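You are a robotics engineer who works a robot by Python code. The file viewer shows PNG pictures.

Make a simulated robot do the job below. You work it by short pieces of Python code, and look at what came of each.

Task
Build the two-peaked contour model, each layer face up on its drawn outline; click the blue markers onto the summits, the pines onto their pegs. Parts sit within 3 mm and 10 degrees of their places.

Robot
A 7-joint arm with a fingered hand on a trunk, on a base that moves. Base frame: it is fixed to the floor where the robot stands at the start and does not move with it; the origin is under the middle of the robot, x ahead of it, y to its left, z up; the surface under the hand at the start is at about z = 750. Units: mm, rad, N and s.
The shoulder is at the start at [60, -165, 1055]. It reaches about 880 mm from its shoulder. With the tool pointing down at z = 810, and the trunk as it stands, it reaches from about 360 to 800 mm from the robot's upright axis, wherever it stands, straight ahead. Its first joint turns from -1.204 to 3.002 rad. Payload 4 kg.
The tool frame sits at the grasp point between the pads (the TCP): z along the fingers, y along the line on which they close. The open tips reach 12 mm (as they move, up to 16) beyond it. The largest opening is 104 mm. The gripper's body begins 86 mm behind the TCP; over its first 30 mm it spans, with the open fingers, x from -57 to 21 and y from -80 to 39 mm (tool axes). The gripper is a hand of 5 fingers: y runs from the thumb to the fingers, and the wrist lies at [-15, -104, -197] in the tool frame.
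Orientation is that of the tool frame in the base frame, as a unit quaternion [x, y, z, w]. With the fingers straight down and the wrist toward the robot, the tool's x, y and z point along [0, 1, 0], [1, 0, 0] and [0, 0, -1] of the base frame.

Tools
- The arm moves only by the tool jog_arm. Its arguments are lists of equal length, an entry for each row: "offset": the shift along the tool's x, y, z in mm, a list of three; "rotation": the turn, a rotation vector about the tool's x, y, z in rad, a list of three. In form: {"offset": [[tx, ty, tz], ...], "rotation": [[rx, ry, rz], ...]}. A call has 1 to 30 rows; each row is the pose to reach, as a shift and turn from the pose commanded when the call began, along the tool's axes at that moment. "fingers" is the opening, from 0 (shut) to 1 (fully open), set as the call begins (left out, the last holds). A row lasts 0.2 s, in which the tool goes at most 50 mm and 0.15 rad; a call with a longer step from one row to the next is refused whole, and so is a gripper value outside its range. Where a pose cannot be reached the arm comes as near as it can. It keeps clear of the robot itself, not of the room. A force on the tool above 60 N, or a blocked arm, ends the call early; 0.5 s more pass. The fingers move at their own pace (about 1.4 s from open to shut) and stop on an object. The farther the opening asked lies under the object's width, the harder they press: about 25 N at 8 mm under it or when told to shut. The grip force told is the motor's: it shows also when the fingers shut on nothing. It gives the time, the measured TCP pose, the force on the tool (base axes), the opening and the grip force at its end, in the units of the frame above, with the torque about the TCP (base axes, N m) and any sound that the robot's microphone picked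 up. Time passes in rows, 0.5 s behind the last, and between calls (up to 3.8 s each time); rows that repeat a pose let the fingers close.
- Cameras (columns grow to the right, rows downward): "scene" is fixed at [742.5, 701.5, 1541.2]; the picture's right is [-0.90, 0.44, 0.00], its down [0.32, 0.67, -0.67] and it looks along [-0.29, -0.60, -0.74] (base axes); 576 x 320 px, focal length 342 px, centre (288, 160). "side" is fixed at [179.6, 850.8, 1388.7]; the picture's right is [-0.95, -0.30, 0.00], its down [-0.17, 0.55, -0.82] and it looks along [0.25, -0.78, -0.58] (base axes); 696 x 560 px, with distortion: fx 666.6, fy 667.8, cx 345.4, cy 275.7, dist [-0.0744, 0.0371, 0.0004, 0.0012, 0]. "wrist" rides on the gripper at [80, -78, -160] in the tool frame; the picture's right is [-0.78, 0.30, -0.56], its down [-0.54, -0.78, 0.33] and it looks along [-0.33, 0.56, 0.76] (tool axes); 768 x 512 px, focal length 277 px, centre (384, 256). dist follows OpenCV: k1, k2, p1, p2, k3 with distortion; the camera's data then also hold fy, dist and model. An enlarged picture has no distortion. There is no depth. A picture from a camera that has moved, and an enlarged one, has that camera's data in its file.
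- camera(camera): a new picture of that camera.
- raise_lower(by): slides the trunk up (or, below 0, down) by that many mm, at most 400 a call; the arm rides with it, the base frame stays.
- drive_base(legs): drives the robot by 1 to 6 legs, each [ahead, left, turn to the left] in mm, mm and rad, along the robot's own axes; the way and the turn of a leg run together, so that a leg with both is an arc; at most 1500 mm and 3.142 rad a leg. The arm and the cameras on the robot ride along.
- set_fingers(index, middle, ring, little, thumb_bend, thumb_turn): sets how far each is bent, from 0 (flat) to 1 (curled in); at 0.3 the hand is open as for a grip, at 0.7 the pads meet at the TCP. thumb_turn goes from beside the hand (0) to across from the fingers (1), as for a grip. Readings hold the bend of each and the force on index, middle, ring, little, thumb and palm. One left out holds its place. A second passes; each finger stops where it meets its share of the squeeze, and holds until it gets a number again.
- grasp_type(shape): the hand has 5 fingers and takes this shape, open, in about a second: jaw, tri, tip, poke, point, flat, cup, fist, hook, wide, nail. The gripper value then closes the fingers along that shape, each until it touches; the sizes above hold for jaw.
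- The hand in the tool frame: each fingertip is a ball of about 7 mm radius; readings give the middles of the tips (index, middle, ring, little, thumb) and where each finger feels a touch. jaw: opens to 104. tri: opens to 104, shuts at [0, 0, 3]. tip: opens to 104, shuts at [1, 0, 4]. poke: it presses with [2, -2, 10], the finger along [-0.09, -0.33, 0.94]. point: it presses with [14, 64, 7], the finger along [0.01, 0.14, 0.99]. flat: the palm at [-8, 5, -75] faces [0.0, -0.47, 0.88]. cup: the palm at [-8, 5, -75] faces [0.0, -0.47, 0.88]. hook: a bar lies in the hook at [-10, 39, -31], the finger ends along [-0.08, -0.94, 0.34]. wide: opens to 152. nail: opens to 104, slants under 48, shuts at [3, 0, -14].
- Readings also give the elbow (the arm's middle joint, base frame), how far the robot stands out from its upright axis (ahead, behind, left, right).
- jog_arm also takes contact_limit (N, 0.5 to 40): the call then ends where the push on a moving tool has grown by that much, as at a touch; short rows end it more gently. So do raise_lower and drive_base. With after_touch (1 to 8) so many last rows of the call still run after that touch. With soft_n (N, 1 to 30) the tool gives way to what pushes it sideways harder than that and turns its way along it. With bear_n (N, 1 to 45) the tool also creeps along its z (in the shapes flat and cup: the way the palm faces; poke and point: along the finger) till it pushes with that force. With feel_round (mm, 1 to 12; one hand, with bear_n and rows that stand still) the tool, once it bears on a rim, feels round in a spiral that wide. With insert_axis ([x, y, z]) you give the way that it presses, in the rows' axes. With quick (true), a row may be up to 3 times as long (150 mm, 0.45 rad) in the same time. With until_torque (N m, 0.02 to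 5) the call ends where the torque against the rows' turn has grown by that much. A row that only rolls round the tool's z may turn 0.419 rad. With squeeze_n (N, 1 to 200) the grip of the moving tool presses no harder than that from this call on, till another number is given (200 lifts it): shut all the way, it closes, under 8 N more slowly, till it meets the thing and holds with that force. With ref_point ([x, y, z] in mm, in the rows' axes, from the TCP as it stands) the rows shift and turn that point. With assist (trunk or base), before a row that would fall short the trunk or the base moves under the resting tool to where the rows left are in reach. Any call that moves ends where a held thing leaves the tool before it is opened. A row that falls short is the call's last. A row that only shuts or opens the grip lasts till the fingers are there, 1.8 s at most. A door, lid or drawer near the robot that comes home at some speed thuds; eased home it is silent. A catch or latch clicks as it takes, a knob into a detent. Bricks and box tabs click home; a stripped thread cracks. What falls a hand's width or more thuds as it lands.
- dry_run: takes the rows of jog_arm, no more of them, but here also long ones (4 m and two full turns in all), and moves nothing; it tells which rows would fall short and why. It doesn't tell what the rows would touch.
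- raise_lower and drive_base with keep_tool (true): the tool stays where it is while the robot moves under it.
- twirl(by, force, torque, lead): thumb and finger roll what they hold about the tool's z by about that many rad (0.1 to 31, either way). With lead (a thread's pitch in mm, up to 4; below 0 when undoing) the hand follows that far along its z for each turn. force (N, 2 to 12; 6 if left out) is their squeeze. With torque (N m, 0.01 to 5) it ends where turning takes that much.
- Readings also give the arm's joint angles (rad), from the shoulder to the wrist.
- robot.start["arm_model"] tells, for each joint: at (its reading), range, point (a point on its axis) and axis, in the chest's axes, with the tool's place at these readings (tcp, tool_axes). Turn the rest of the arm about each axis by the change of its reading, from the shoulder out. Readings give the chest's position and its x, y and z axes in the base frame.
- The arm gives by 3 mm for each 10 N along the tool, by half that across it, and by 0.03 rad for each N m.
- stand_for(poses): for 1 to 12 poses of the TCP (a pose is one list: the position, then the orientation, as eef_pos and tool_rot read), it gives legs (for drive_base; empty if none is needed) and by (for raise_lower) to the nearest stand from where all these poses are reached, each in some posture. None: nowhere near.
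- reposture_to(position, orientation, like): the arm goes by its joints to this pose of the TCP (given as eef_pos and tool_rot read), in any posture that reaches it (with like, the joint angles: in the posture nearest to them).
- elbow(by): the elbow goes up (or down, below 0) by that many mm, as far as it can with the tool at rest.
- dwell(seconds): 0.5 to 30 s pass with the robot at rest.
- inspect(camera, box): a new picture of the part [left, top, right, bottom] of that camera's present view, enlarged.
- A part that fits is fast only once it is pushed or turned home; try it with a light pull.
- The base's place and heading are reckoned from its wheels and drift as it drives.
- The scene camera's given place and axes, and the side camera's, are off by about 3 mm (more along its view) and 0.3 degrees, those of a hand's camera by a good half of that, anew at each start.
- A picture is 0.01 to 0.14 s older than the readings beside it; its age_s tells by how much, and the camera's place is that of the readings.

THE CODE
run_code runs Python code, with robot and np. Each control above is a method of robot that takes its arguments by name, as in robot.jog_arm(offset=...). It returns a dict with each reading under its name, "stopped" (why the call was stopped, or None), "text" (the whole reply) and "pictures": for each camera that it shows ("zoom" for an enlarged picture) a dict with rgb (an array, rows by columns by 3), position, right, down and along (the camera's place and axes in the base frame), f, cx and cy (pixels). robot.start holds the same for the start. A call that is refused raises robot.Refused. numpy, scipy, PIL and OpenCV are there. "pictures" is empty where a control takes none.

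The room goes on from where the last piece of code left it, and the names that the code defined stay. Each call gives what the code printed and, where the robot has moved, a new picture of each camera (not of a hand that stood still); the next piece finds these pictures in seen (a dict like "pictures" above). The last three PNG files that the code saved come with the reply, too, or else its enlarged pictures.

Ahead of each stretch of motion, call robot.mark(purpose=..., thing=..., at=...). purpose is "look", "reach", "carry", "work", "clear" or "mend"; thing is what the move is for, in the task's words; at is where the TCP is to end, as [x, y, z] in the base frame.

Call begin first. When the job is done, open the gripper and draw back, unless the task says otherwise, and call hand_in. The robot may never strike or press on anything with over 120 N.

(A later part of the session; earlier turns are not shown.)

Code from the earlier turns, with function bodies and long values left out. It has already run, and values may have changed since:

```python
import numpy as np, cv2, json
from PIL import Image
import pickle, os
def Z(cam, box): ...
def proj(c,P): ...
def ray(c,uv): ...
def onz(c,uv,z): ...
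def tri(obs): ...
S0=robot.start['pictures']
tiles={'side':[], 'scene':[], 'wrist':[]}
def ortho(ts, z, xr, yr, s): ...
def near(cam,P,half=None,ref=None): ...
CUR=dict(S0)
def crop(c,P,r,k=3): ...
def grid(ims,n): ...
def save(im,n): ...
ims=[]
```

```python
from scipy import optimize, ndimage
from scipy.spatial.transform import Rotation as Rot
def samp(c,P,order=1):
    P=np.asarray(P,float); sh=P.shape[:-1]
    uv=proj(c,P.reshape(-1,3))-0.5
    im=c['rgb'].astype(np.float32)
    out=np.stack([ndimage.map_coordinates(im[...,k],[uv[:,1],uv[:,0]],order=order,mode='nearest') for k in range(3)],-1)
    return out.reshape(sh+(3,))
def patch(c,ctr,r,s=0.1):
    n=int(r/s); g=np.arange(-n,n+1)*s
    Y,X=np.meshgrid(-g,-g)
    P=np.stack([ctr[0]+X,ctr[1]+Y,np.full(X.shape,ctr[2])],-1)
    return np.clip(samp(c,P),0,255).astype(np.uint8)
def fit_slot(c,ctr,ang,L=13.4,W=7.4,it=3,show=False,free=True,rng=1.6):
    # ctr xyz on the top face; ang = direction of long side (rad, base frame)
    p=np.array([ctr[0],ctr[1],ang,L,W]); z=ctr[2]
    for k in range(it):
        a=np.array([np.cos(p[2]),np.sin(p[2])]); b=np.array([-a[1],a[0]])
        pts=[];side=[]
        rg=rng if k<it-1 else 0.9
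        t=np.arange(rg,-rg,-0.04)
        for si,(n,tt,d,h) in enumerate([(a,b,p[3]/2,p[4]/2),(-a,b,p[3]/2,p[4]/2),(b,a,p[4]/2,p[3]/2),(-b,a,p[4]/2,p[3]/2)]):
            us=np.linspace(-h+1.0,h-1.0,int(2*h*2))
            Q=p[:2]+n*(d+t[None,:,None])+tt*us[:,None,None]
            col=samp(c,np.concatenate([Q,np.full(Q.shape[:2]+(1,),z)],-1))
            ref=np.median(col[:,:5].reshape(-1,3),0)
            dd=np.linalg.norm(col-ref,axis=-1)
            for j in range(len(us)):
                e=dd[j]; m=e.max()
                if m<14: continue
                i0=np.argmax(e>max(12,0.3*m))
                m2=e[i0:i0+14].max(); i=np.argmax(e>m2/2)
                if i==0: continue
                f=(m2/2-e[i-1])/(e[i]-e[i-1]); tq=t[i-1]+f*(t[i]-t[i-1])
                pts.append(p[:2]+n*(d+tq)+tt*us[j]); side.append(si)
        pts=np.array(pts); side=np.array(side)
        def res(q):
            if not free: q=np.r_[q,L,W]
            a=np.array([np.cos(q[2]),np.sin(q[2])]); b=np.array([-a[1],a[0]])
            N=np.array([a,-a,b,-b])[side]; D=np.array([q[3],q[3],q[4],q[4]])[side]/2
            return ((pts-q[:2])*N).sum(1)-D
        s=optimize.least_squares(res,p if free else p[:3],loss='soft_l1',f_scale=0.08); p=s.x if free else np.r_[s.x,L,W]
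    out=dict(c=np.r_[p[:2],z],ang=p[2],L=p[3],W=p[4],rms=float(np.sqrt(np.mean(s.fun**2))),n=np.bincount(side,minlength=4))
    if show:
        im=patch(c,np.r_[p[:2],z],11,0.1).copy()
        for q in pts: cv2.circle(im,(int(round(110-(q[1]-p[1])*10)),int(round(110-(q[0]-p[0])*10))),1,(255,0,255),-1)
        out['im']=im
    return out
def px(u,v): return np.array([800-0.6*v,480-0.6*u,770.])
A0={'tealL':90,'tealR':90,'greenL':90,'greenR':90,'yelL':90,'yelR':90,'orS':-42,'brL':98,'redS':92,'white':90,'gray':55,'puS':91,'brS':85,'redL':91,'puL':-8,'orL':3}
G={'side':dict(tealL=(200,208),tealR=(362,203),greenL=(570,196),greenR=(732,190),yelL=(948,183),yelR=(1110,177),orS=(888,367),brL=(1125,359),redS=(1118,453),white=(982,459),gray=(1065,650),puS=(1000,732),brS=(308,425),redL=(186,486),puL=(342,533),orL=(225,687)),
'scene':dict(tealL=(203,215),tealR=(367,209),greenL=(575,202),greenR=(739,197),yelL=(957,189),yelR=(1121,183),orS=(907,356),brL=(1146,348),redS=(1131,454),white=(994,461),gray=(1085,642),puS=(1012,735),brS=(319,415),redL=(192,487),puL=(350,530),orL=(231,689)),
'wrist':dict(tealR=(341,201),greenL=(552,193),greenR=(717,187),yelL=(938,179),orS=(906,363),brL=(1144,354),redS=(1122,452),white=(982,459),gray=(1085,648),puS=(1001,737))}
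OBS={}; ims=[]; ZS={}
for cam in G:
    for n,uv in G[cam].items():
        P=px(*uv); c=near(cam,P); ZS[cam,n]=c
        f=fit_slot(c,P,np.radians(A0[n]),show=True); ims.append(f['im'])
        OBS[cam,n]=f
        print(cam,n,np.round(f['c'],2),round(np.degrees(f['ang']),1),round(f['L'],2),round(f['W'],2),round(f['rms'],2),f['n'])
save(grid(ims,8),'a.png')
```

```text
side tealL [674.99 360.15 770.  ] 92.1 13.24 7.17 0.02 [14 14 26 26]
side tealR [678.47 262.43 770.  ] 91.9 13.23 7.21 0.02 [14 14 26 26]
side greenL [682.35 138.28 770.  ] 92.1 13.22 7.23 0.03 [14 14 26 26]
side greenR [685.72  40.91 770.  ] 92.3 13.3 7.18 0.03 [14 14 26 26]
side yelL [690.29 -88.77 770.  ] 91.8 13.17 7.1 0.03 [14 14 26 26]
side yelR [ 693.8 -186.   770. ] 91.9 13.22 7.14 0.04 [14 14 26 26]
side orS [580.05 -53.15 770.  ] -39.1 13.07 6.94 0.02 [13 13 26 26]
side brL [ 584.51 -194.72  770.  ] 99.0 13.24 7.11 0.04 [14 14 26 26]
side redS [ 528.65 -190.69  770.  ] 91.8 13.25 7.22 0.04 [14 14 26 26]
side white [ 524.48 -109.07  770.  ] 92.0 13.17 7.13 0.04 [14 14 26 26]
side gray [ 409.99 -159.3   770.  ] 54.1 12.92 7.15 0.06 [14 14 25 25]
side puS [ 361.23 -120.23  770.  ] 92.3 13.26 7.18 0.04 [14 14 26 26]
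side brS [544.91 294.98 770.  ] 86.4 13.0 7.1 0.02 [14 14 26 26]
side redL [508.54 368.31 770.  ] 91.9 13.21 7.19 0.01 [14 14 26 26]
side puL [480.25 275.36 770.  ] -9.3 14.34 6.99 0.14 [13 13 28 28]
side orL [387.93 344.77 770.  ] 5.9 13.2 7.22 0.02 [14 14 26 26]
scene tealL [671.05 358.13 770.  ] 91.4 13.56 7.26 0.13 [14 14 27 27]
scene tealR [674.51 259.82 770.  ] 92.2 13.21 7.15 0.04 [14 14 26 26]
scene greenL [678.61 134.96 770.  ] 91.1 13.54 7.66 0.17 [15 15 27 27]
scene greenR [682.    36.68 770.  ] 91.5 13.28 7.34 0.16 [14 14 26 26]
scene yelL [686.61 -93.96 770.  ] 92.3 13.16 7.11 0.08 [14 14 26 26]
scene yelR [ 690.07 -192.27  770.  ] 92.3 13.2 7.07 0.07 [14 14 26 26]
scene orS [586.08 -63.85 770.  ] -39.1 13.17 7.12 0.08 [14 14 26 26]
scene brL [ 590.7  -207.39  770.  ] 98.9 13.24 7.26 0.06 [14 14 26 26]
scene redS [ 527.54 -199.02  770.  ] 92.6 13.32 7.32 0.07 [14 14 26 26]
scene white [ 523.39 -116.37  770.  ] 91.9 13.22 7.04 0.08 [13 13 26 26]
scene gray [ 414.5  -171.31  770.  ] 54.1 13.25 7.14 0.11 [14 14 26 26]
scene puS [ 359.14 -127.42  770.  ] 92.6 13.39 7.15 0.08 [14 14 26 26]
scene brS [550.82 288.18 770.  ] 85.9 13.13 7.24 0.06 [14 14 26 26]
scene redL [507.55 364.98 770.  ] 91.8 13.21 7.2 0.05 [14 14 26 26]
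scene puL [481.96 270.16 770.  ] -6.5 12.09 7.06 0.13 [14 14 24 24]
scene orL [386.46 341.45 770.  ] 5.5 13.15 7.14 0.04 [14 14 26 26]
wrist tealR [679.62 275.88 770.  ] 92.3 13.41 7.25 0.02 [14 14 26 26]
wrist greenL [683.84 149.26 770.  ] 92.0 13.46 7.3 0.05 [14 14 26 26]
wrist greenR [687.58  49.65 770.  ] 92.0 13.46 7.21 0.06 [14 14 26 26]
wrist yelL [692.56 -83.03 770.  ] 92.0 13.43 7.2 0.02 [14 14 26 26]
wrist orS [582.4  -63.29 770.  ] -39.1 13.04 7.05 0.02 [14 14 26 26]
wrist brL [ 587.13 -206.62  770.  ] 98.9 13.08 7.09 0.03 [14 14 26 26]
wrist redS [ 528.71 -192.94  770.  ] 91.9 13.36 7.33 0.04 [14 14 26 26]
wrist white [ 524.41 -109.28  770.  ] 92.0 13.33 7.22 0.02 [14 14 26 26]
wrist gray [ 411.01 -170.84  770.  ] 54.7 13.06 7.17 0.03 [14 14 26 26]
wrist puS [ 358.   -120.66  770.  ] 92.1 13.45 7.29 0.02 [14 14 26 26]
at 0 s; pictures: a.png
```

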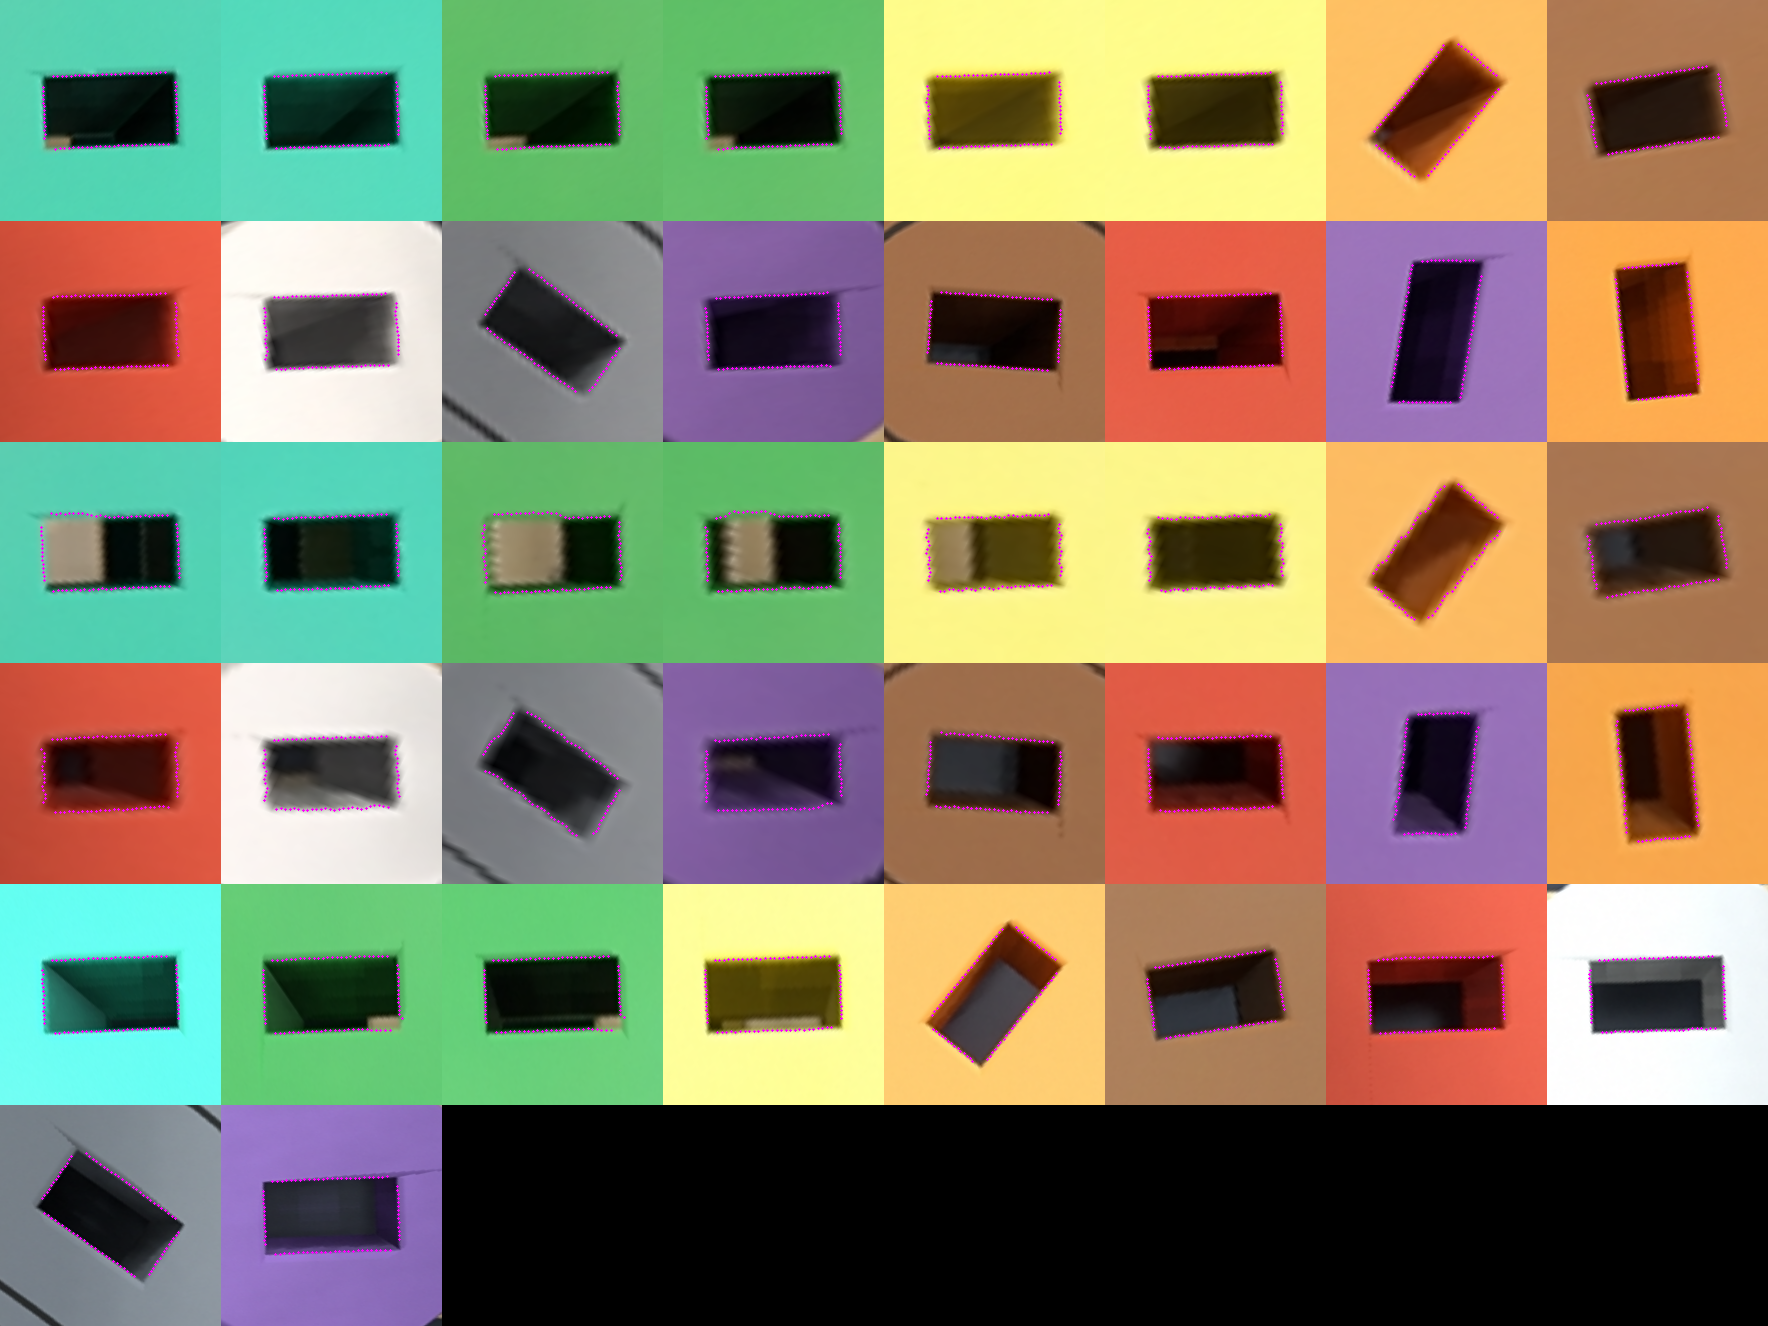

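```python
def camR(c):
    M=np.stack([c['right'],c['down'],c['along']],1); U,_,Vt=np.linalg.svd(M); return U@Vt
VIEWS={'side':dict(kind='side',p=S0['side']['position'],R=camR(S0['side'])),
       'scene':dict(kind='scene',p=S0['scene']['position'],R=camR(S0['scene'])),
       'w0':dict(kind='wrist',p=S0['wrist']['position'],R=camR(S0['wrist']))}
BO=[]  # (view, point, xy normalised, sigma rad)
def addobs(view,name,c,uv,sig):
    uv=np.asarray(uv,float).ravel()
    BO.append((view,name,np.array([(uv[0]-c['cx'])/c['f'],(uv[1]-c['cy'])/c['f']]),sig/c['f']))
PTS={}
for (cam,n),f in OBS.items():
    c=ZS[cam,n]; addobs('w0' if cam=='wrist' else cam,n,c,proj(c,f['c'])[0],{'side':0.4,'scene':0.4,'wrist':0.5}[cam]); PTS[n]=f['c'].copy()
CAL={'side':np.zeros(6),'scene':np.zeros(6),'wrist':np.zeros(6)}; VE={}
PRI={'side':np.r_[3,3,5,[0.005]*3],'scene':np.r_[3,3,5,[0.005]*3],'wrist':np.r_[1.6,1.6,2.5,[0.003]*3]}
VPRI=np.r_[[0.25]*3,[0.001]*3]
def vpose(p,R,e,ve=None):
    p2=p+R@e[:3]; R2=R@Rot.from_rotvec(e[3:]).as_matrix()
    if ve is not None: p2=p2+ve[:3]; R2=Rot.from_rotvec(ve[3:]).as_matrix()@R2
    return p2,R2
def BA(extra=None,verbose=True):
    names=sorted({o[1] for o in BO}); wv=sorted({o[0] for o in BO if VIEWS[o[0]]['kind']=='wrist'})
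    ks=['side','scene','wrist']
    x0=np.concatenate([CAL[k] for k in ks]+[VE.get(v,np.zeros(6)) for v in wv]+[PTS[n] for n in names])
    ni={n:i for i,n in enumerate(names)}; no=18+6*len(wv)
    byv={}
    for o in BO: byv.setdefault(o[0],[]).append(o)
    byv={v:(np.array([ni[o[1]] for o in l]),np.array([o[2] for o in l]),np.array([o[3] for o in l])) for v,l in byv.items()}
    def res(x,det=False):
        cal={k:x[6*i:6*i+6] for i,k in enumerate(ks)}; ve={v:x[18+6*i:24+6*i] for i,v in enumerate(wv)}; P=x[no:].reshape(-1,3)
        r=[cal[k]/PRI[k] for k in ks]+[ve[v]/VPRI for v in wv]; D={}
        for v,(idx,xy,sg) in byv.items():
            V=VIEWS[v]; p,R=vpose(V['p'],V['R'],cal[V['kind']],ve.get(v))
            q=(P[idx]-p)@R; e=(q[:,:2]/q[:,2:]-xy)
            r.append((e/sg[:,None]).ravel()); D[v]=[(names[i],np.round(ee*zz,2)) for i,ee,zz in zip(idx,e,q[:,2])]
        if extra: r.append(extra({n:P[i] for n,i in ni.items()}))
        return D if det else np.concatenate(r)
    s=optimize.least_squares(res,x0,x_scale='jac',loss='soft_l1',f_scale=2.5)
    x=s.x
    for i,k in enumerate(ks): CAL[k]=x[6*i:6*i+6]
    for i,v in enumerate(wv): VE[v]=x[18+6*i:24+6*i]
    for n,i in ni.items(): PTS[n]=x[no+3*i:no+3*i+3]
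    C=np.linalg.inv(s.jac.T@s.jac); sd=np.sqrt(np.diag(C))
    if verbose:
        print('cost',s.cost,'n',len(s.fun))
        for i,k in enumerate(ks): print(k,np.round(CAL[k][:3],2),np.round(np.degrees(CAL[k][3:]),3),'sd',np.round(sd[6*i:6*i+3],2))
        for v in wv: print(v,np.round(VE[v][:3],2),np.round(VE[v][3:],4))
        for v,l in res(x,True).items(): print(v,'rms mm',np.round(np.sqrt(np.mean([e**2 for _,e in l])),3),[(n,e) for n,e in l if np.abs(e).max()>0.3])
    return {n:sd[no+3*i:no+3*i+3] for n,i in ni.items()}
def fix(c,kind,ve=None):
    p,R=vpose(c['position'],camR(c),CAL[kind],ve)
    d=dict(c); d.update(position=p,right=R[:,0],down=R[:,1],along=R[:,2]); return d
def ex0(P):
    r=[(P['tealL'][2]-P['tealR'][2])/0.1,(P['greenL'][2]-P['greenR'][2])/0.1,(P['yelL'][2]-P['yelR'][2])/0.1]
    r+=[(P[a][2]-P['orS'][2])/0.1 for a in ['brL','gray','brS']]
    r+=[(P[a][2]-P['white'][2])/0.1 for a in ['redS','puS','redL','orL']]
    return np.array(r)
sd=BA(ex0)
for n in PTS: print(n,np.round(PTS[n],2),np.round(sd[n],2))
for a in ['teal','green','yel']: print(a,np.linalg.norm(PTS[a+'L']-PTS[a+'R']))
```

```text
cost 2.5984558929393637 n 118
side [-1.44 -2.   -1.63] [ 0.106  0.082 -0.016] sd [1.97 1.77 3.44]
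scene [ 1.98 -0.04  0.14] [-0.054  0.03  -0.04 ] sd [1.93 1.88 3.32]
wrist [-0.15  0.23  1.25] [ 0.133 -0.048  0.11 ] sd [1.43 1.49 2.06]
w0 [ 0.   -0.   -0.01] [ 0.0003 -0.0002  0.    ]
side rms mm 0.02 []
scene rms mm 0.031 []
w0 rms mm 0.014 []
tealL [669.96 364.58 780.33] [1.92 1.75 2.41]
tealR [673.46 267.75 780.34] [1.94 1.64 2.41]
greenL [677.4  144.68 780.29] [1.98 1.59 2.4 ]
greenR [680.83  47.98 780.28] [2.04 1.66 2.4 ]
yelL [685.37 -80.59 780.37] [2.15 1.89 2.4 ]
yelR [ 688.89 -177.22  780.37] [2.24 2.16 2.4 ]
orS [583.99 -62.86 768.35] [1.94 1.82 2.43]
brL [ 588.59 -206.32  768.34] [2.09 2.21 2.44]
redS [ 527.66 -188.65  776.38] [1.97 2.14 2.41]
white [ 523.49 -106.91  776.39] [1.88 1.91 2.4 ]
gray [ 412.27 -170.38  768.35] [1.88 2.08 2.43]
puS [ 360.77 -117.96  776.4 ] [1.84 1.95 2.41]
brS [548.47 289.27 768.35] [1.69 1.59 2.43]
redL [507.53 369.64 776.38] [1.64 1.71 2.41]
puL [481.06 273.75 772.92] [1.62 1.58 2.43]
orL [387.51 346.27 776.38] [1.59 1.67 2.41]
teal 96.889684673873
green 96.75602220993301
yel 96.6980707268878
at 0 s; pictures: none, as the robot has not moved
```

```python
def Zf(cam,P,half=None):
    return fix(near(cam,P,half),cam)
def vpatch(c,P,rw,zlo,zhi,s=0.1,ticks=True):
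    # vertical plane through P, facing the camera
    d=np.array(P,float)-c['position']; d[2]=0; d/=np.linalg.norm(d); r=np.array([d[1],-d[0],0])
    us=np.arange(-rw,rw+1e-6,s); zs=np.arange(zhi,zlo-1e-6,-s)
    Q=np.array([P[0],P[1],0.])+us[None,:,None]*r+zs[:,None,None]*np.array([0,0,1.])
    im=np.clip(samp(c,Q),0,255).astype(np.uint8).copy()
    if ticks:
        for z in range(int(np.ceil(zlo)),int(zhi)+1):
            y=int(round((zhi-z)/s)); cv2.line(im,(0,y),(14 if z%5==0 else 6,y),(255,0,255),1)
            if z%5==0: cv2.putText(im,str(z),(16,y+4),0,0.4,(255,0,255),1)
        for u in range(-int(rw),int(rw)+1):
            x=int(round((u+rw)/s)); cv2.line(im,(x,0),(x,14 if u%5==0 else 6),(255,0,255),1)
        x=int(round(rw/s))
        im[::6,x]=(255,0,255)
    return im,r
# board height: match the drawn outline between cameras
T={k:[fix(c,k) for c in tiles[k]] for k in tiles}
def hp(im):
    g=cv2.cvtColor(im,cv2.COLOR_RGB2GRAY).astype(np.float32); return g-cv2.GaussianBlur(g,(0,0),6)
for z in [770,771,772,773,774]:
    a=hp(ortho(T['side'],z,(320,345),(-50,45),0.1)); b=hp(ortho(T['scene'],z,(320,345),(-50,45),0.1))
    print(z,cv2.phaseCorrelate(cv2.GaussianBlur(a,(0,0),2),cv2.GaussianBlur(b,(0,0),2)), (a*b).sum()/np.sqrt((a*a).sum()*(b*b).sum()))
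```

```text
770 ((9.661312576179569, 4.483999724625235), 0.011067422485351563) -0.030163242
771 ((-11.7682664356837, 4.703912525043194), 0.004447358481089274) 0.074812375
772 ((-10.315122818899852, 1.513416546974696), 0.008846049118041993) -0.025943868
773 ((10.600678579282885, 0.05752979151202453), 0.01232703145345052) -0.17028204
774 ((16.139941525929828, 3.622817803844015), 0.0019767807006835936) -0.13622625
at 0 s; pictures: none, as the robot has not moved
```

```python
def ncc(a,b): return (a*b).sum()/np.sqrt((a*a).sum()*(b*b).sum())
cs=Zf('side',[335,-5,772]); cc=Zf('scene',[335,-5,772])
for z in np.arange(772,779,0.5):
    a=hp(ortho([cs],z,(322,345),(-45,40),0.15)); b=hp(ortho([cc],z,(322,345),(-45,40),0.15))
    print(z,round(float(ncc(a,b)),3))
```

```text
772.0 -0.049
772.5 -0.149
773.0 -0.212
773.5 -0.223
774.0 -0.225
774.5 -0.232
775.0 -0.145
775.5 0.156
776.0 0.611
776.5 0.935
777.0 0.838
777.5 0.402
778.0 -0.041
778.5 -0.259
at 0 s; pictures: 126_zoom.png, 127_zoom.png
```

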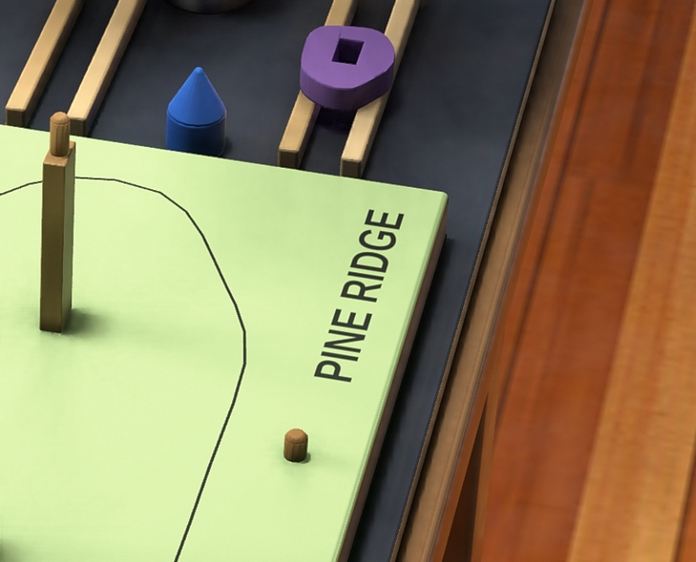

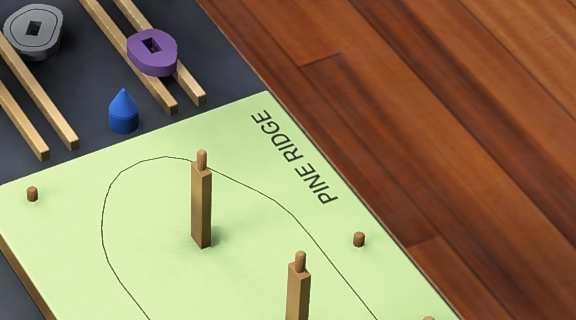

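```python
def from_px(cam,u,v,z):  # pixel of the first top views -> point at height z with the corrected camera
    c=S0[cam] ; c0={k:c[k] for k in c if k not in('dist','fy')}
    uv=proj(c0,px(u,v)); return fix(c0,cam),uv[0]
def tri_px(l):
    return tri([from_px(cam,u,v,0) for cam,u,v in l])[0]
guess={'postA':[('side',764,609),('scene',704,733)],'postB':[('side',904,615),('scene',857,712)],
'peg1':[('side',464,553),('scene',467,565)],'peg2':[('side',875,542),('scene',880,554)],'peg3':[('side',472,776),('scene',475,788)],'peg4':[('side',585,782),('scene',589,794)],'peg5':[('side',698,778),('scene',702,790)],
'pine1':[('side',270,347),('scene',260,390)],'pine2':[('side',499,391),('scene',488,433)],'pine3':[('side',709,383),('scene',697,426)],'pine4':[('side',813,380),('scene',801,422)],'pine5':[('side',185,804),('scene',175,843)],
'mk1':[('side',496,339),('scene',497,354)],'mk2':[('side',965,666),('scene',968,685)]}
OB={}
for n,l in guess.items():
    OB[n]=tri_px(l); print(n,np.round(OB[n],1))
ims=[]
for n in ['postA','postB']:
    for cam in ['side','scene']:
        P=OB[n]; c=Zf(cam,P-[0,0,10]); ims.append(vpatch(c,P,10,P[2]-28,P[2]+5,0.05)[0])
save(grid(ims,4),'a.png')
ims=[]
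for n in ['pine3','mk1','peg1']:
    for cam in ['side','scene']:
        P=OB[n]; c=Zf(cam,[P[0],P[1],780]); ims.append(vpatch(c,P,14,745,812,0.1)[0])
save(grid(ims,6),'b.png')
```

```text
postA [401.1 131.4 856.2]
postB [404.5  34.5 840. ]
peg1 [464.1 210.7 783.4]
peg2 [470.6 -32.6 783.4]
peg3 [332.5 205.6 783. ]
peg4 [329.  138.4 782.8]
peg5 [331.3  71.7 782.9]
pine1 [572.  342.9 804. ]
pine2 [547.2 211.8 803.6]
pine3 [551.4  92.5 804.2]
pine4 [553.5  32.3 803.6]
pine5 [311.6 390.9 802.9]
mk1 [588.8 194.5 785.8]
mk2 [395.7 -79.4 787.8]
at 0 s; pictures: a.png, b.png
```

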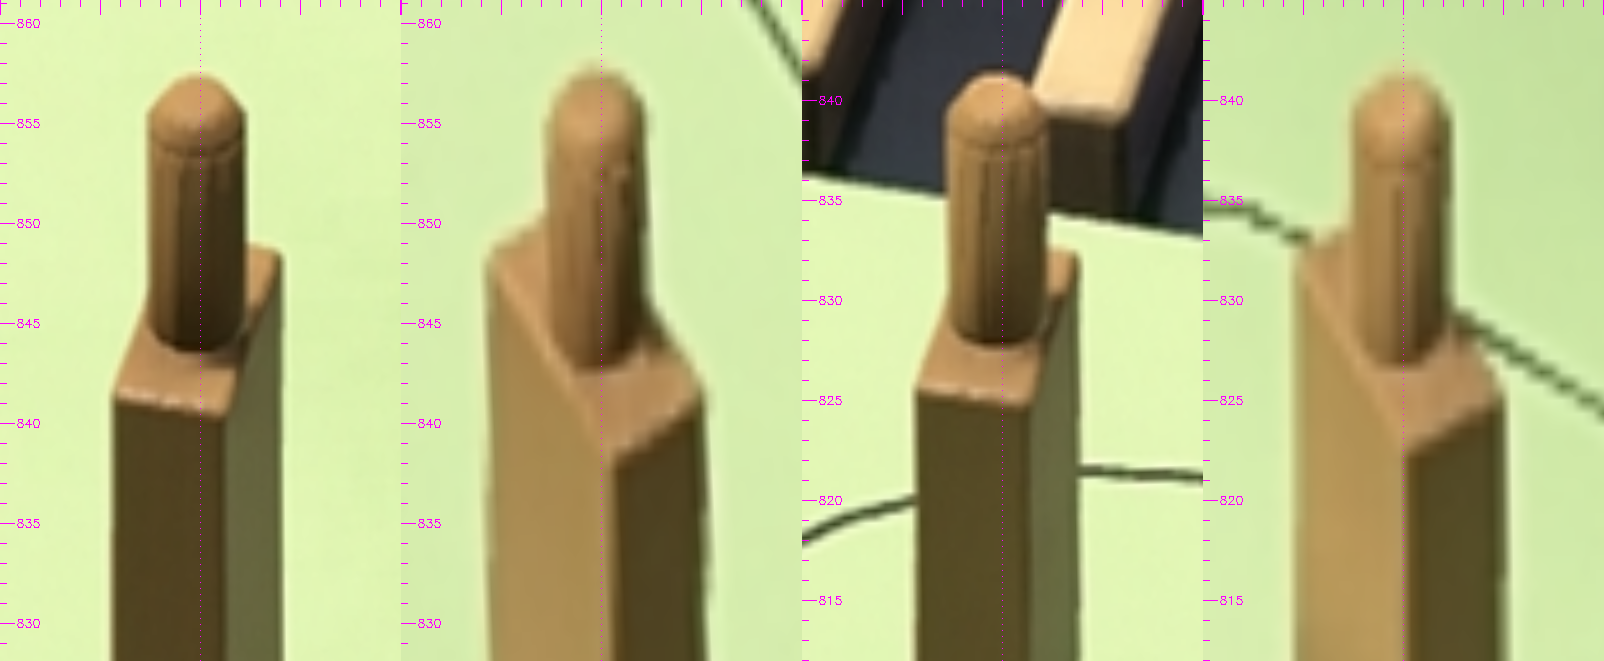

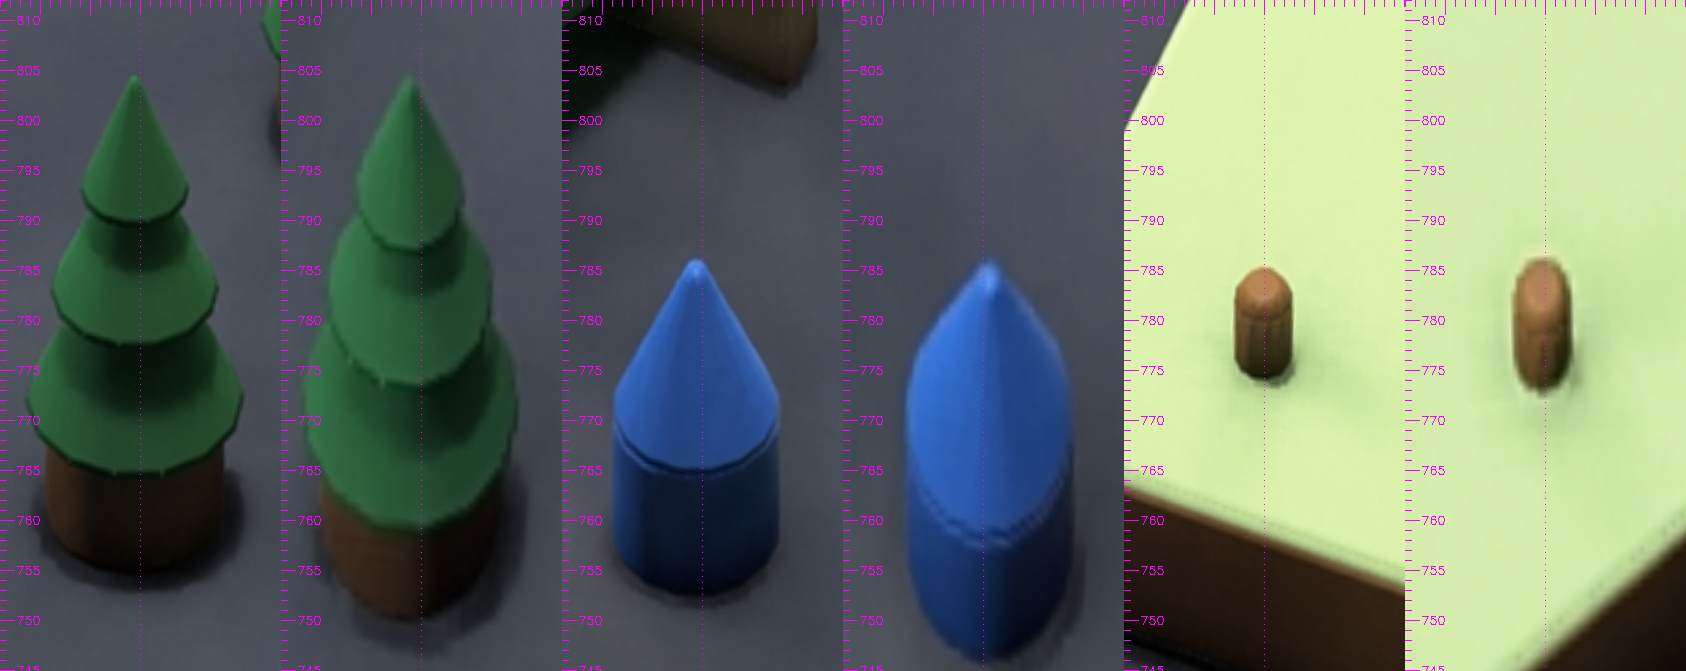

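```python
small=['orL','redL','brL','puL','gray','white','orS','redS','brS','puS']
ANG={}
ims=[]; PAT={}
def lpatch(c,ctr,ang,r,s=0.2,Rm=None):
    # picture: left = slot direction 'ang' (as +y when placed), up = ang-90deg
    n=int(r/s); g=np.arange(-n,n+1)*s
    B,A=np.meshgrid(-g,-g)
    a=np.array([np.cos(ang),np.sin(ang),0]); b=np.array([a[1],-a[0],0])
    if Rm is not None: a=Rm@a; b=Rm@b
    P=np.array(ctr)+B[...,None]*a+A[...,None]*b
    return np.clip(samp(c,P),0,255).astype(np.uint8).copy()
for n in PTS:
    l=[]
    for cam in ['side','wrist','scene']:
        if (cam,n) in ZS:
            f=fit_slot(fix(ZS[cam,n],cam),PTS[n],OBS[cam,n]['ang'],13.1,7.1); l.append(np.degrees(f['ang']))
    ANG[n]=np.radians(np.mean(l[:2] if len(l)==3 else l[:1])); print(n,np.round(l,2))
for n in ['yelL']+small[:6]+['yelR']+small[6:]:
    c=fix(ZS['side',n],'side'); im=lpatch(c,PTS[n],ANG[n],46,0.25)
    cv2.putText(im,n,(4,16),0,0.6,(255,255,255),2); ims.append(im)
save(grid(ims,4),'a.png')
```

```text
tealL [92.16 91.46]
tealR [91.9  92.26 92.22]
greenL [92.09 91.96 91.12]
greenR [92.3  91.91 91.48]
yelL [91.84 91.88 92.35]
yelR [91.97 92.28]
orS [-39.22 -39.07 -39.07]
brL [99.   98.88 98.89]
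redS [91.79 91.83 92.62]
white [92.02 91.94 91.93]
gray [54.11 54.69 54.1 ]
puS [92.25 92.12 92.68]
brS [86.39 85.96]
redL [91.89 91.84]
puL [-9.37 -6.56]
orL [5.84 5.53]
at 0 s; pictures: a.png
```

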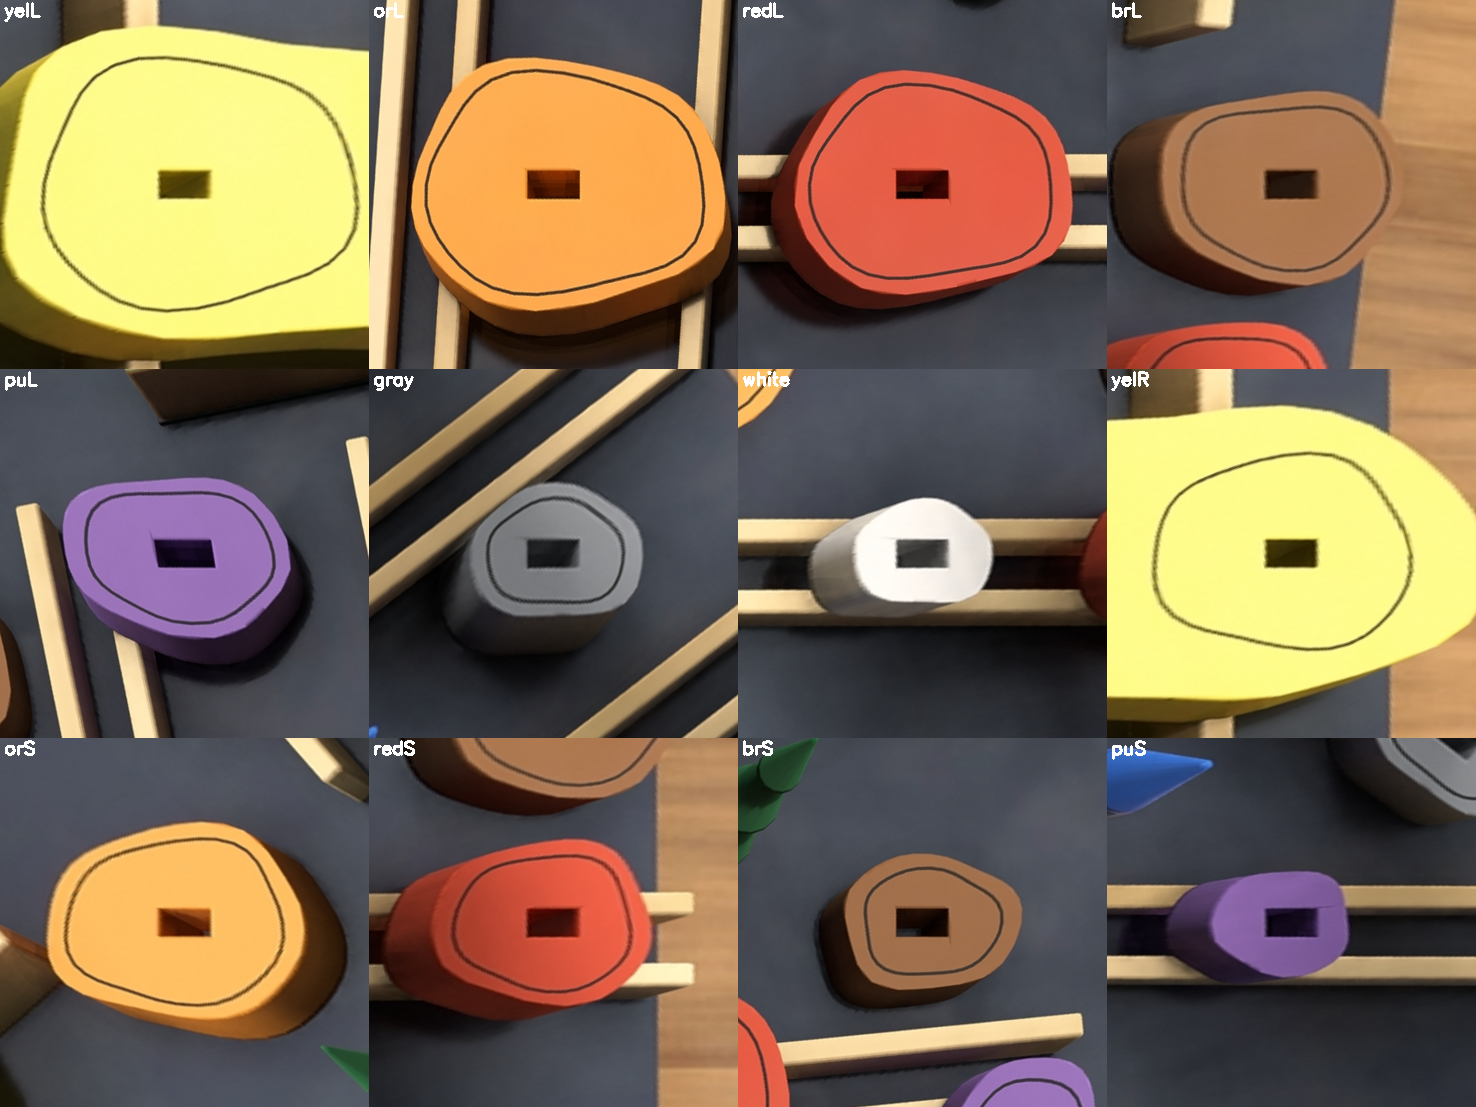

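```python
cs=fix(ZS['side','puL'],'side'); cc=fix(ZS['scene','puL'],'scene')
def tiltcost(q):
    Rm=Rot.from_rotvec([q[0],q[1],0]).as_matrix(); ctr=PTS['puL']+[0,0,q[2]]
    a=lpatch(cs,ctr,ANG['puL'],28,0.2,Rm); b=lpatch(cc,ctr,ANG['puL'],28,0.2,Rm)
    g=np.arange(-140,141)*0.2; B,A=np.meshgrid(g,g); m=((B/25.5)**2+(A/17.5)**2<1)
    a=cv2.GaussianBlur(hp(a),(0,0),1.5); b=cv2.GaussianBlur(hp(b),(0,0),1.5)
    return -ncc(a[m],b[m])
best=min(((tiltcost([a,b,0]),a,b) for a in np.arange(-0.2,0.21,0.05) for b in np.arange(-0.35,0.1,0.05)))
s=optimize.minimize(tiltcost,[best[1],best[2],0],method='Nelder-Mead',options=dict(xatol=1e-3,fatol=1e-4,initial_simplex=np.array([best[1],best[2],0])+np.array([[0,0,0],[.03,0,0],[0,.03,0],[0,0,.2]])))
print(best,s.x,s.fun, np.degrees(np.hypot(*s.x[:2])))
RM={n:np.eye(3) for n in PTS}; RM['puL']=Rot.from_rotvec([s.x[0],s.x[1],0]).as_matrix()
# slot angle in the tilted plane
def tilted_cam(c,Rm,ctr):
    d=dict(c); d['position']=ctr+Rm.T@(c['position']-ctr)
    for k in ['right','down','along']: d[k]=Rm.T@c[k]
    return d
l=[]
for c in (cs,cc):
    f=fit_slot(tilted_cam(c,RM['puL'],PTS['puL']),PTS['puL'],ANG['puL'],13.1,7.1); print(np.degrees(f['ang']),f['L'],f['W'],f['rms']); l.append(f['ang'])
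ANG['puL']=l[0]
TH=np.radians(np.arange(0,360,3))
def outline(c,ctr,ang,Rm,rmin,rmax):
    # dark line radius against angle (angle counted from the slot direction, ccw from above)
    rs=np.arange(rmin,rmax,0.05)
    D=np.stack([np.cos(TH+ang),np.sin(TH+ang),0*TH],1)@Rm.T
    g=samp(c,ctr+D[:,None,:]*rs[None,:,None]).sum(-1)
    k=16; ridge=np.zeros_like(g); ridge[:,k:-k]=np.minimum(g[:,:-2*k],g[:,2*k:])-g[:,k:-k]
    ridge=ndimage.gaussian_filter1d(ridge,2,axis=1); out=[]
    for r in ridge:
        i=np.argmax(r>30); i=i+np.argmax(r[i:i+20]); out.append(rs[i] if r[i]>30 else np.nan)
    return np.array(out)
OUT={}
for n in ['yelL','yelR','orL','redL','brL','puL','gray','orS','redS','brS']:
    OUT[n]=outline(fix(ZS['side',n],'side'),PTS[n],ANG[n],RM[n],9,48)
    print(n,np.isnan(OUT[n]).sum(),np.round(OUT[n][::15],1))
def over(n,prev):
    c=fix(ZS['side',n],'side'); r=46 if n in('orL','redL','orS') else 34; s=r/184
    im=lpatch(c,PTS[n],ANG[n],r,s,RM[n]); N=im.shape[0]//2
    for flip,col in ((0,(0,255,0)),(np.pi,(0,255,255))):
        for t,rr in zip(TH,OUT[prev]):
            if np.isfinite(rr): cv2.circle(im,(int(round(N-rr*np.cos(t+flip)/s)),int(round(N+rr*np.sin(t+flip)/s))),1,col,-1)
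    cv2.putText(im,n+' on '+prev,(4,16),0,0.6,(255,255,255),2); return im
ch=[('orL','yelL'),('redL','orL'),('brL','redL'),('puL','brL'),('gray','puL'),('white','gray'),('orS','yelR'),('redS','orS'),('brS','redS'),('puS','brS')]
save(grid([over(*a) for a in ch],4),'a.png')
```

```text
(np.float32(-0.95427066), np.float64(-5.551115123125783e-17), np.float64(-0.2)) [ 0.00637751 -0.19643898  0.05664035] -0.9669150114059448 11.261054691723777
0.09491672089304187 13.152324150018542 7.151034351153591 0.017401921863690623
-0.09799663339312428 13.121951961649192 7.108467271414812 0.05586856183961254
yelL 0 [35.1 34.2 31.2 34.8 42.7 35.9 31.3 34.7]
yelR 0 [34.  27.8 23.6 27.9 29.8 27.2 24.7 27.6]
orL 0 [31.8 30.7 27.1 31.4 37.2 31.3 28.1 30. ]
redL 0 [28.3 27.2 23.  27.9 32.  26.9 24.9 25.7]
brL 0 [27.2 22.9 21.5 21.6 24.3 23.3 19.  24.1]
puL 0 [22.3 18.8 17.8 17.9 20.5 19.5 15.3 20.2]
gray 0 [16.4 15.5 12.1 16.  17.5 14.7 13.9 14. ]
orS 0 [29.5 23.1 20.6 23.1 24.5 23.7 20.6 23.9]
redS 0 [24.9 19.2 17.3 18.6 19.  19.3 16.4 19.9]
brS 0 [14.1 15.1 12.9 15.9 19.8 15.1 13.5 14.3]
at 0 s; pictures: a.png
```

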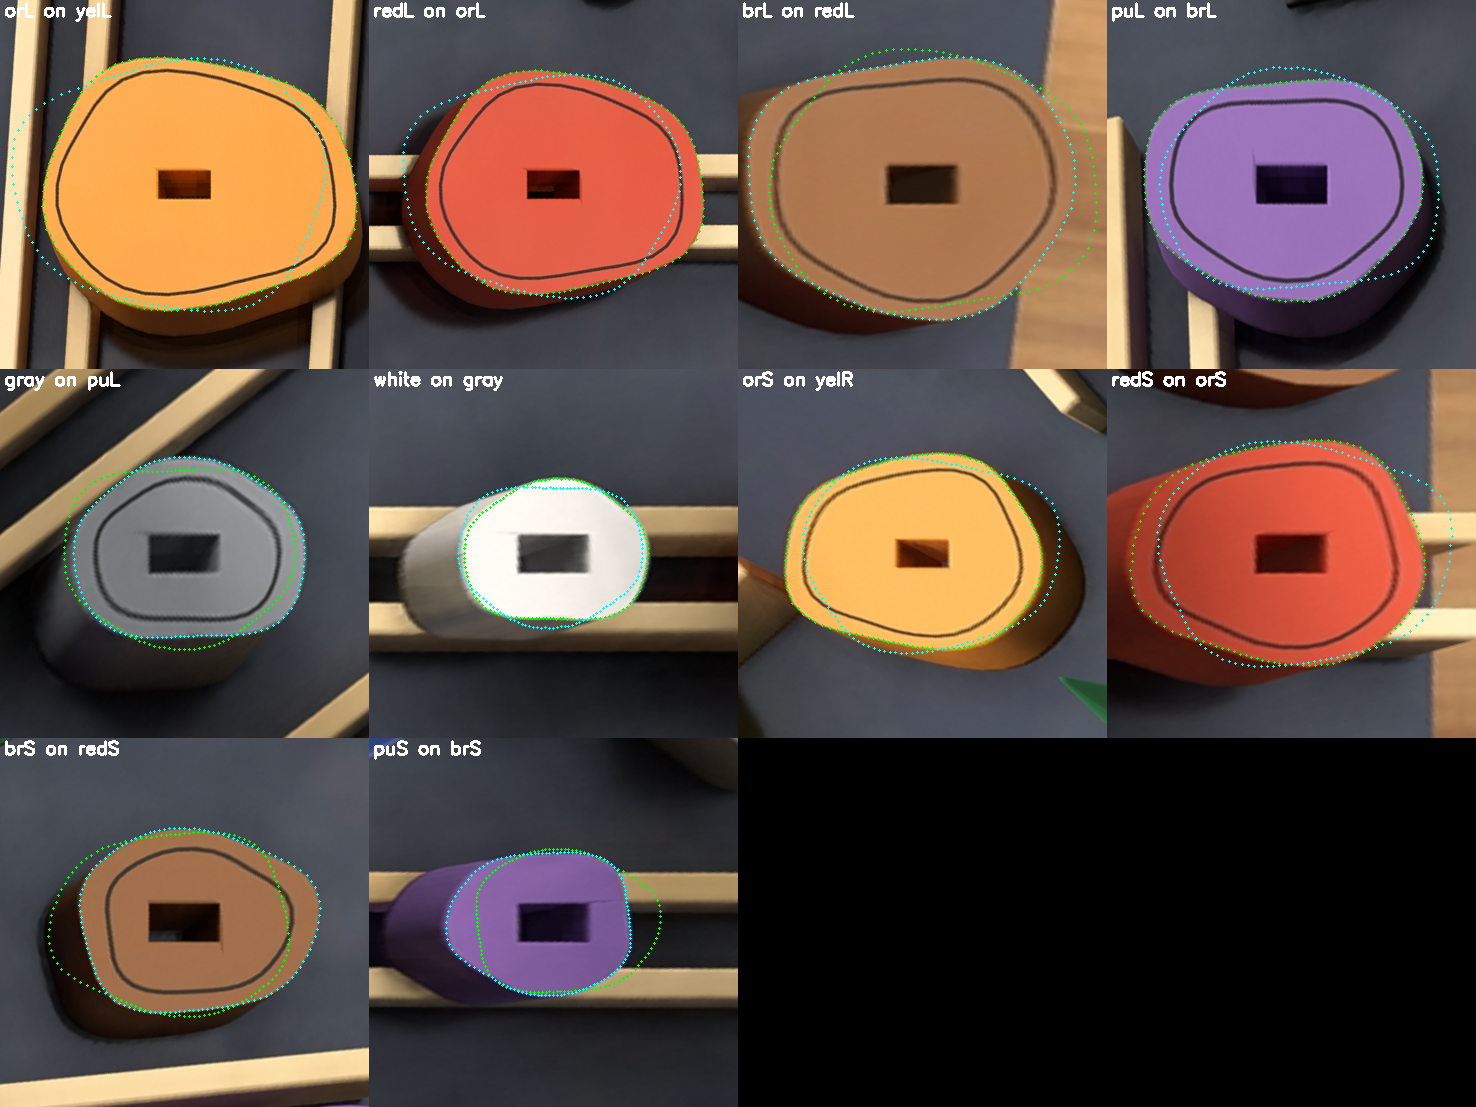

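```python
T={k:[fix(c,k) for c in tiles[k]] for k in tiles}
def big_outline(ts,ctr,ang,rmin=30,rmax=125):
    s=0.1; im=ortho(ts,ctr[2],(ctr[0]-70,ctr[0]+70),(ctr[1]-135,ctr[1]+135),s).astype(np.float32).sum(-1)
    rs=np.arange(rmin,rmax,0.05); th=np.radians(np.arange(0,360,1.5)); out=[]
    for t in th:
        X=rs*np.cos(t+ang); Y=rs*np.sin(t+ang)
        g=ndimage.map_coordinates(im,[(70-X)/s,(135-Y)/s],order=1,mode='nearest')
        k=18; r=np.zeros_like(g); r[k:-k]=np.minimum(g[:-2*k],g[2*k:])-g[k:-k]; r=ndimage.gaussian_filter1d(r,2)
        r[(np.abs(rs*np.sin(t))<8)&(rs<60)]=0
        i=np.argmax(r>40); i=i+np.argmax(r[i:i+20]); out.append(rs[i] if r[i]>40 else np.nan)
    out=np.array(out); return np.stack([out*np.cos(th),out*np.sin(th)],1)
BIG={}
for n in ['green','teal','yel']:
    a,b=PTS[n+'L'],PTS[n+'R']; BIG[n]=((a+b)/2,np.arctan2(*(a-b)[1::-1])); print(n,BIG[n][0],np.degrees(BIG[n][1]))
a,b=OB['postA'],OB['postB']; BIG['board']=(np.r_[((a+b)/2)[:2],776.6],np.arctan2(*(a-b)[1::-1]))
BOUT={n:big_outline(T['side'],*BIG[n]) for n in ['board','green','teal']}
ims=[]
for n,prev in [('green','board'),('teal','green'),('yel','teal')]:
    ctr,ang=BIG[n]; s=0.25
    im=ortho(T['side'],ctr[2],(ctr[0]-62,ctr[0]+62),(ctr[1]-130,ctr[1]+130),s).copy()
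    for flip,col in ((0,(255,0,0)),(np.pi,(0,0,255))):
        R2=Rot.from_rotvec([0,0,ang+flip]).as_matrix()[:2,:2]
        for q in BOUT[prev]:
            if np.isfinite(q).all(): w=R2@q; cv2.circle(im,(int(round((130-w[1])/s)),int(round((62-w[0])/s))),2,col,-1)
    ims.append(im)
save(grid(ims,1),'a.png')
AM=robot.start['arm_model']; Q0=np.array(AM['at']); JP=np.array(AM['point']); JA=np.array(AM['axis']); JA/=np.linalg.norm(JA,axis=1)[:,None]; JR=np.array(AM['range'])
TCP0=np.array(AM['tcp']); TR0=np.array(AM['tool_axes']).T
def rod(a,t):
    K=np.array([[0,-a[2],a[1]],[a[2],0,-a[0]],[-a[1],a[0],0]]); return np.eye(3)+np.sin(t)*K+(1-np.cos(t))*K@K
def FK(q):
    R=np.eye(3); t=np.zeros(3); ps=[];ax=[]
    for i in range(7):
        ps.append(R@JP[i]+t); ax.append(R@JA[i])
        Ri=rod(JA[i],q[i]-Q0[i]); t=R@(JP[i]-Ri@JP[i])+t; R=R@Ri
    return R@TCP0+t,R@TR0,np.array(ps),np.array(ax)
R0=np.array([[0,1,0],[1,0,0],[0,0,-1.]])
def Rz(d): return Rot.from_rotvec([0,0,np.radians(d)]).as_matrix()
def RY(psi): return Rz(psi)@R0
mid=JR.mean(1); hw=(JR[:,1]-JR[:,0])/2
def IK(p,R,q,it=60,ns=0.3):
    q=q.copy()
    for k in range(it):
        pp,RR,ps,ax=FK(q); e=np.r_[(p-pp)/300,Rot.from_matrix(R@RR.T).as_rotvec()]
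        J=np.vstack([np.cross(ax,pp-ps).T/300,ax.T]); Ji=J.T@np.linalg.inv(J@J.T+1e-3*np.eye(6))
        u=(q-mid)/hw; g=-ns*u**5 if k<it-10 else 0*u
        dq=Ji@e+(np.eye(7)-Ji@J)@g; dq*=min(1,0.3/np.abs(dq).max()); q=np.clip(q+dq,JR[:,0],JR[:,1])
    pp,RR,ps,ax=FK(q)
    return q,np.linalg.norm(p-pp)+300*np.linalg.norm(Rot.from_matrix(R@RR.T).as_rotvec()),ps
print(FK(Q0)[0], np.linalg.norm(JP[3]-JP[1]),np.linalg.norm(JP[5]-JP[3]))
```

```text
green [679.11879691  96.32775217 780.28252412] 92.03239538731229
teal [671.70645787 316.16661769 780.33482873] 92.07076121902041
yel [ 687.13051471 -128.90540842  780.37136842] 92.08931990110815
[498.6 -96.8 -93.4] 340.59371691210043 320.62897560888035
at 0 s; pictures: a.png
```

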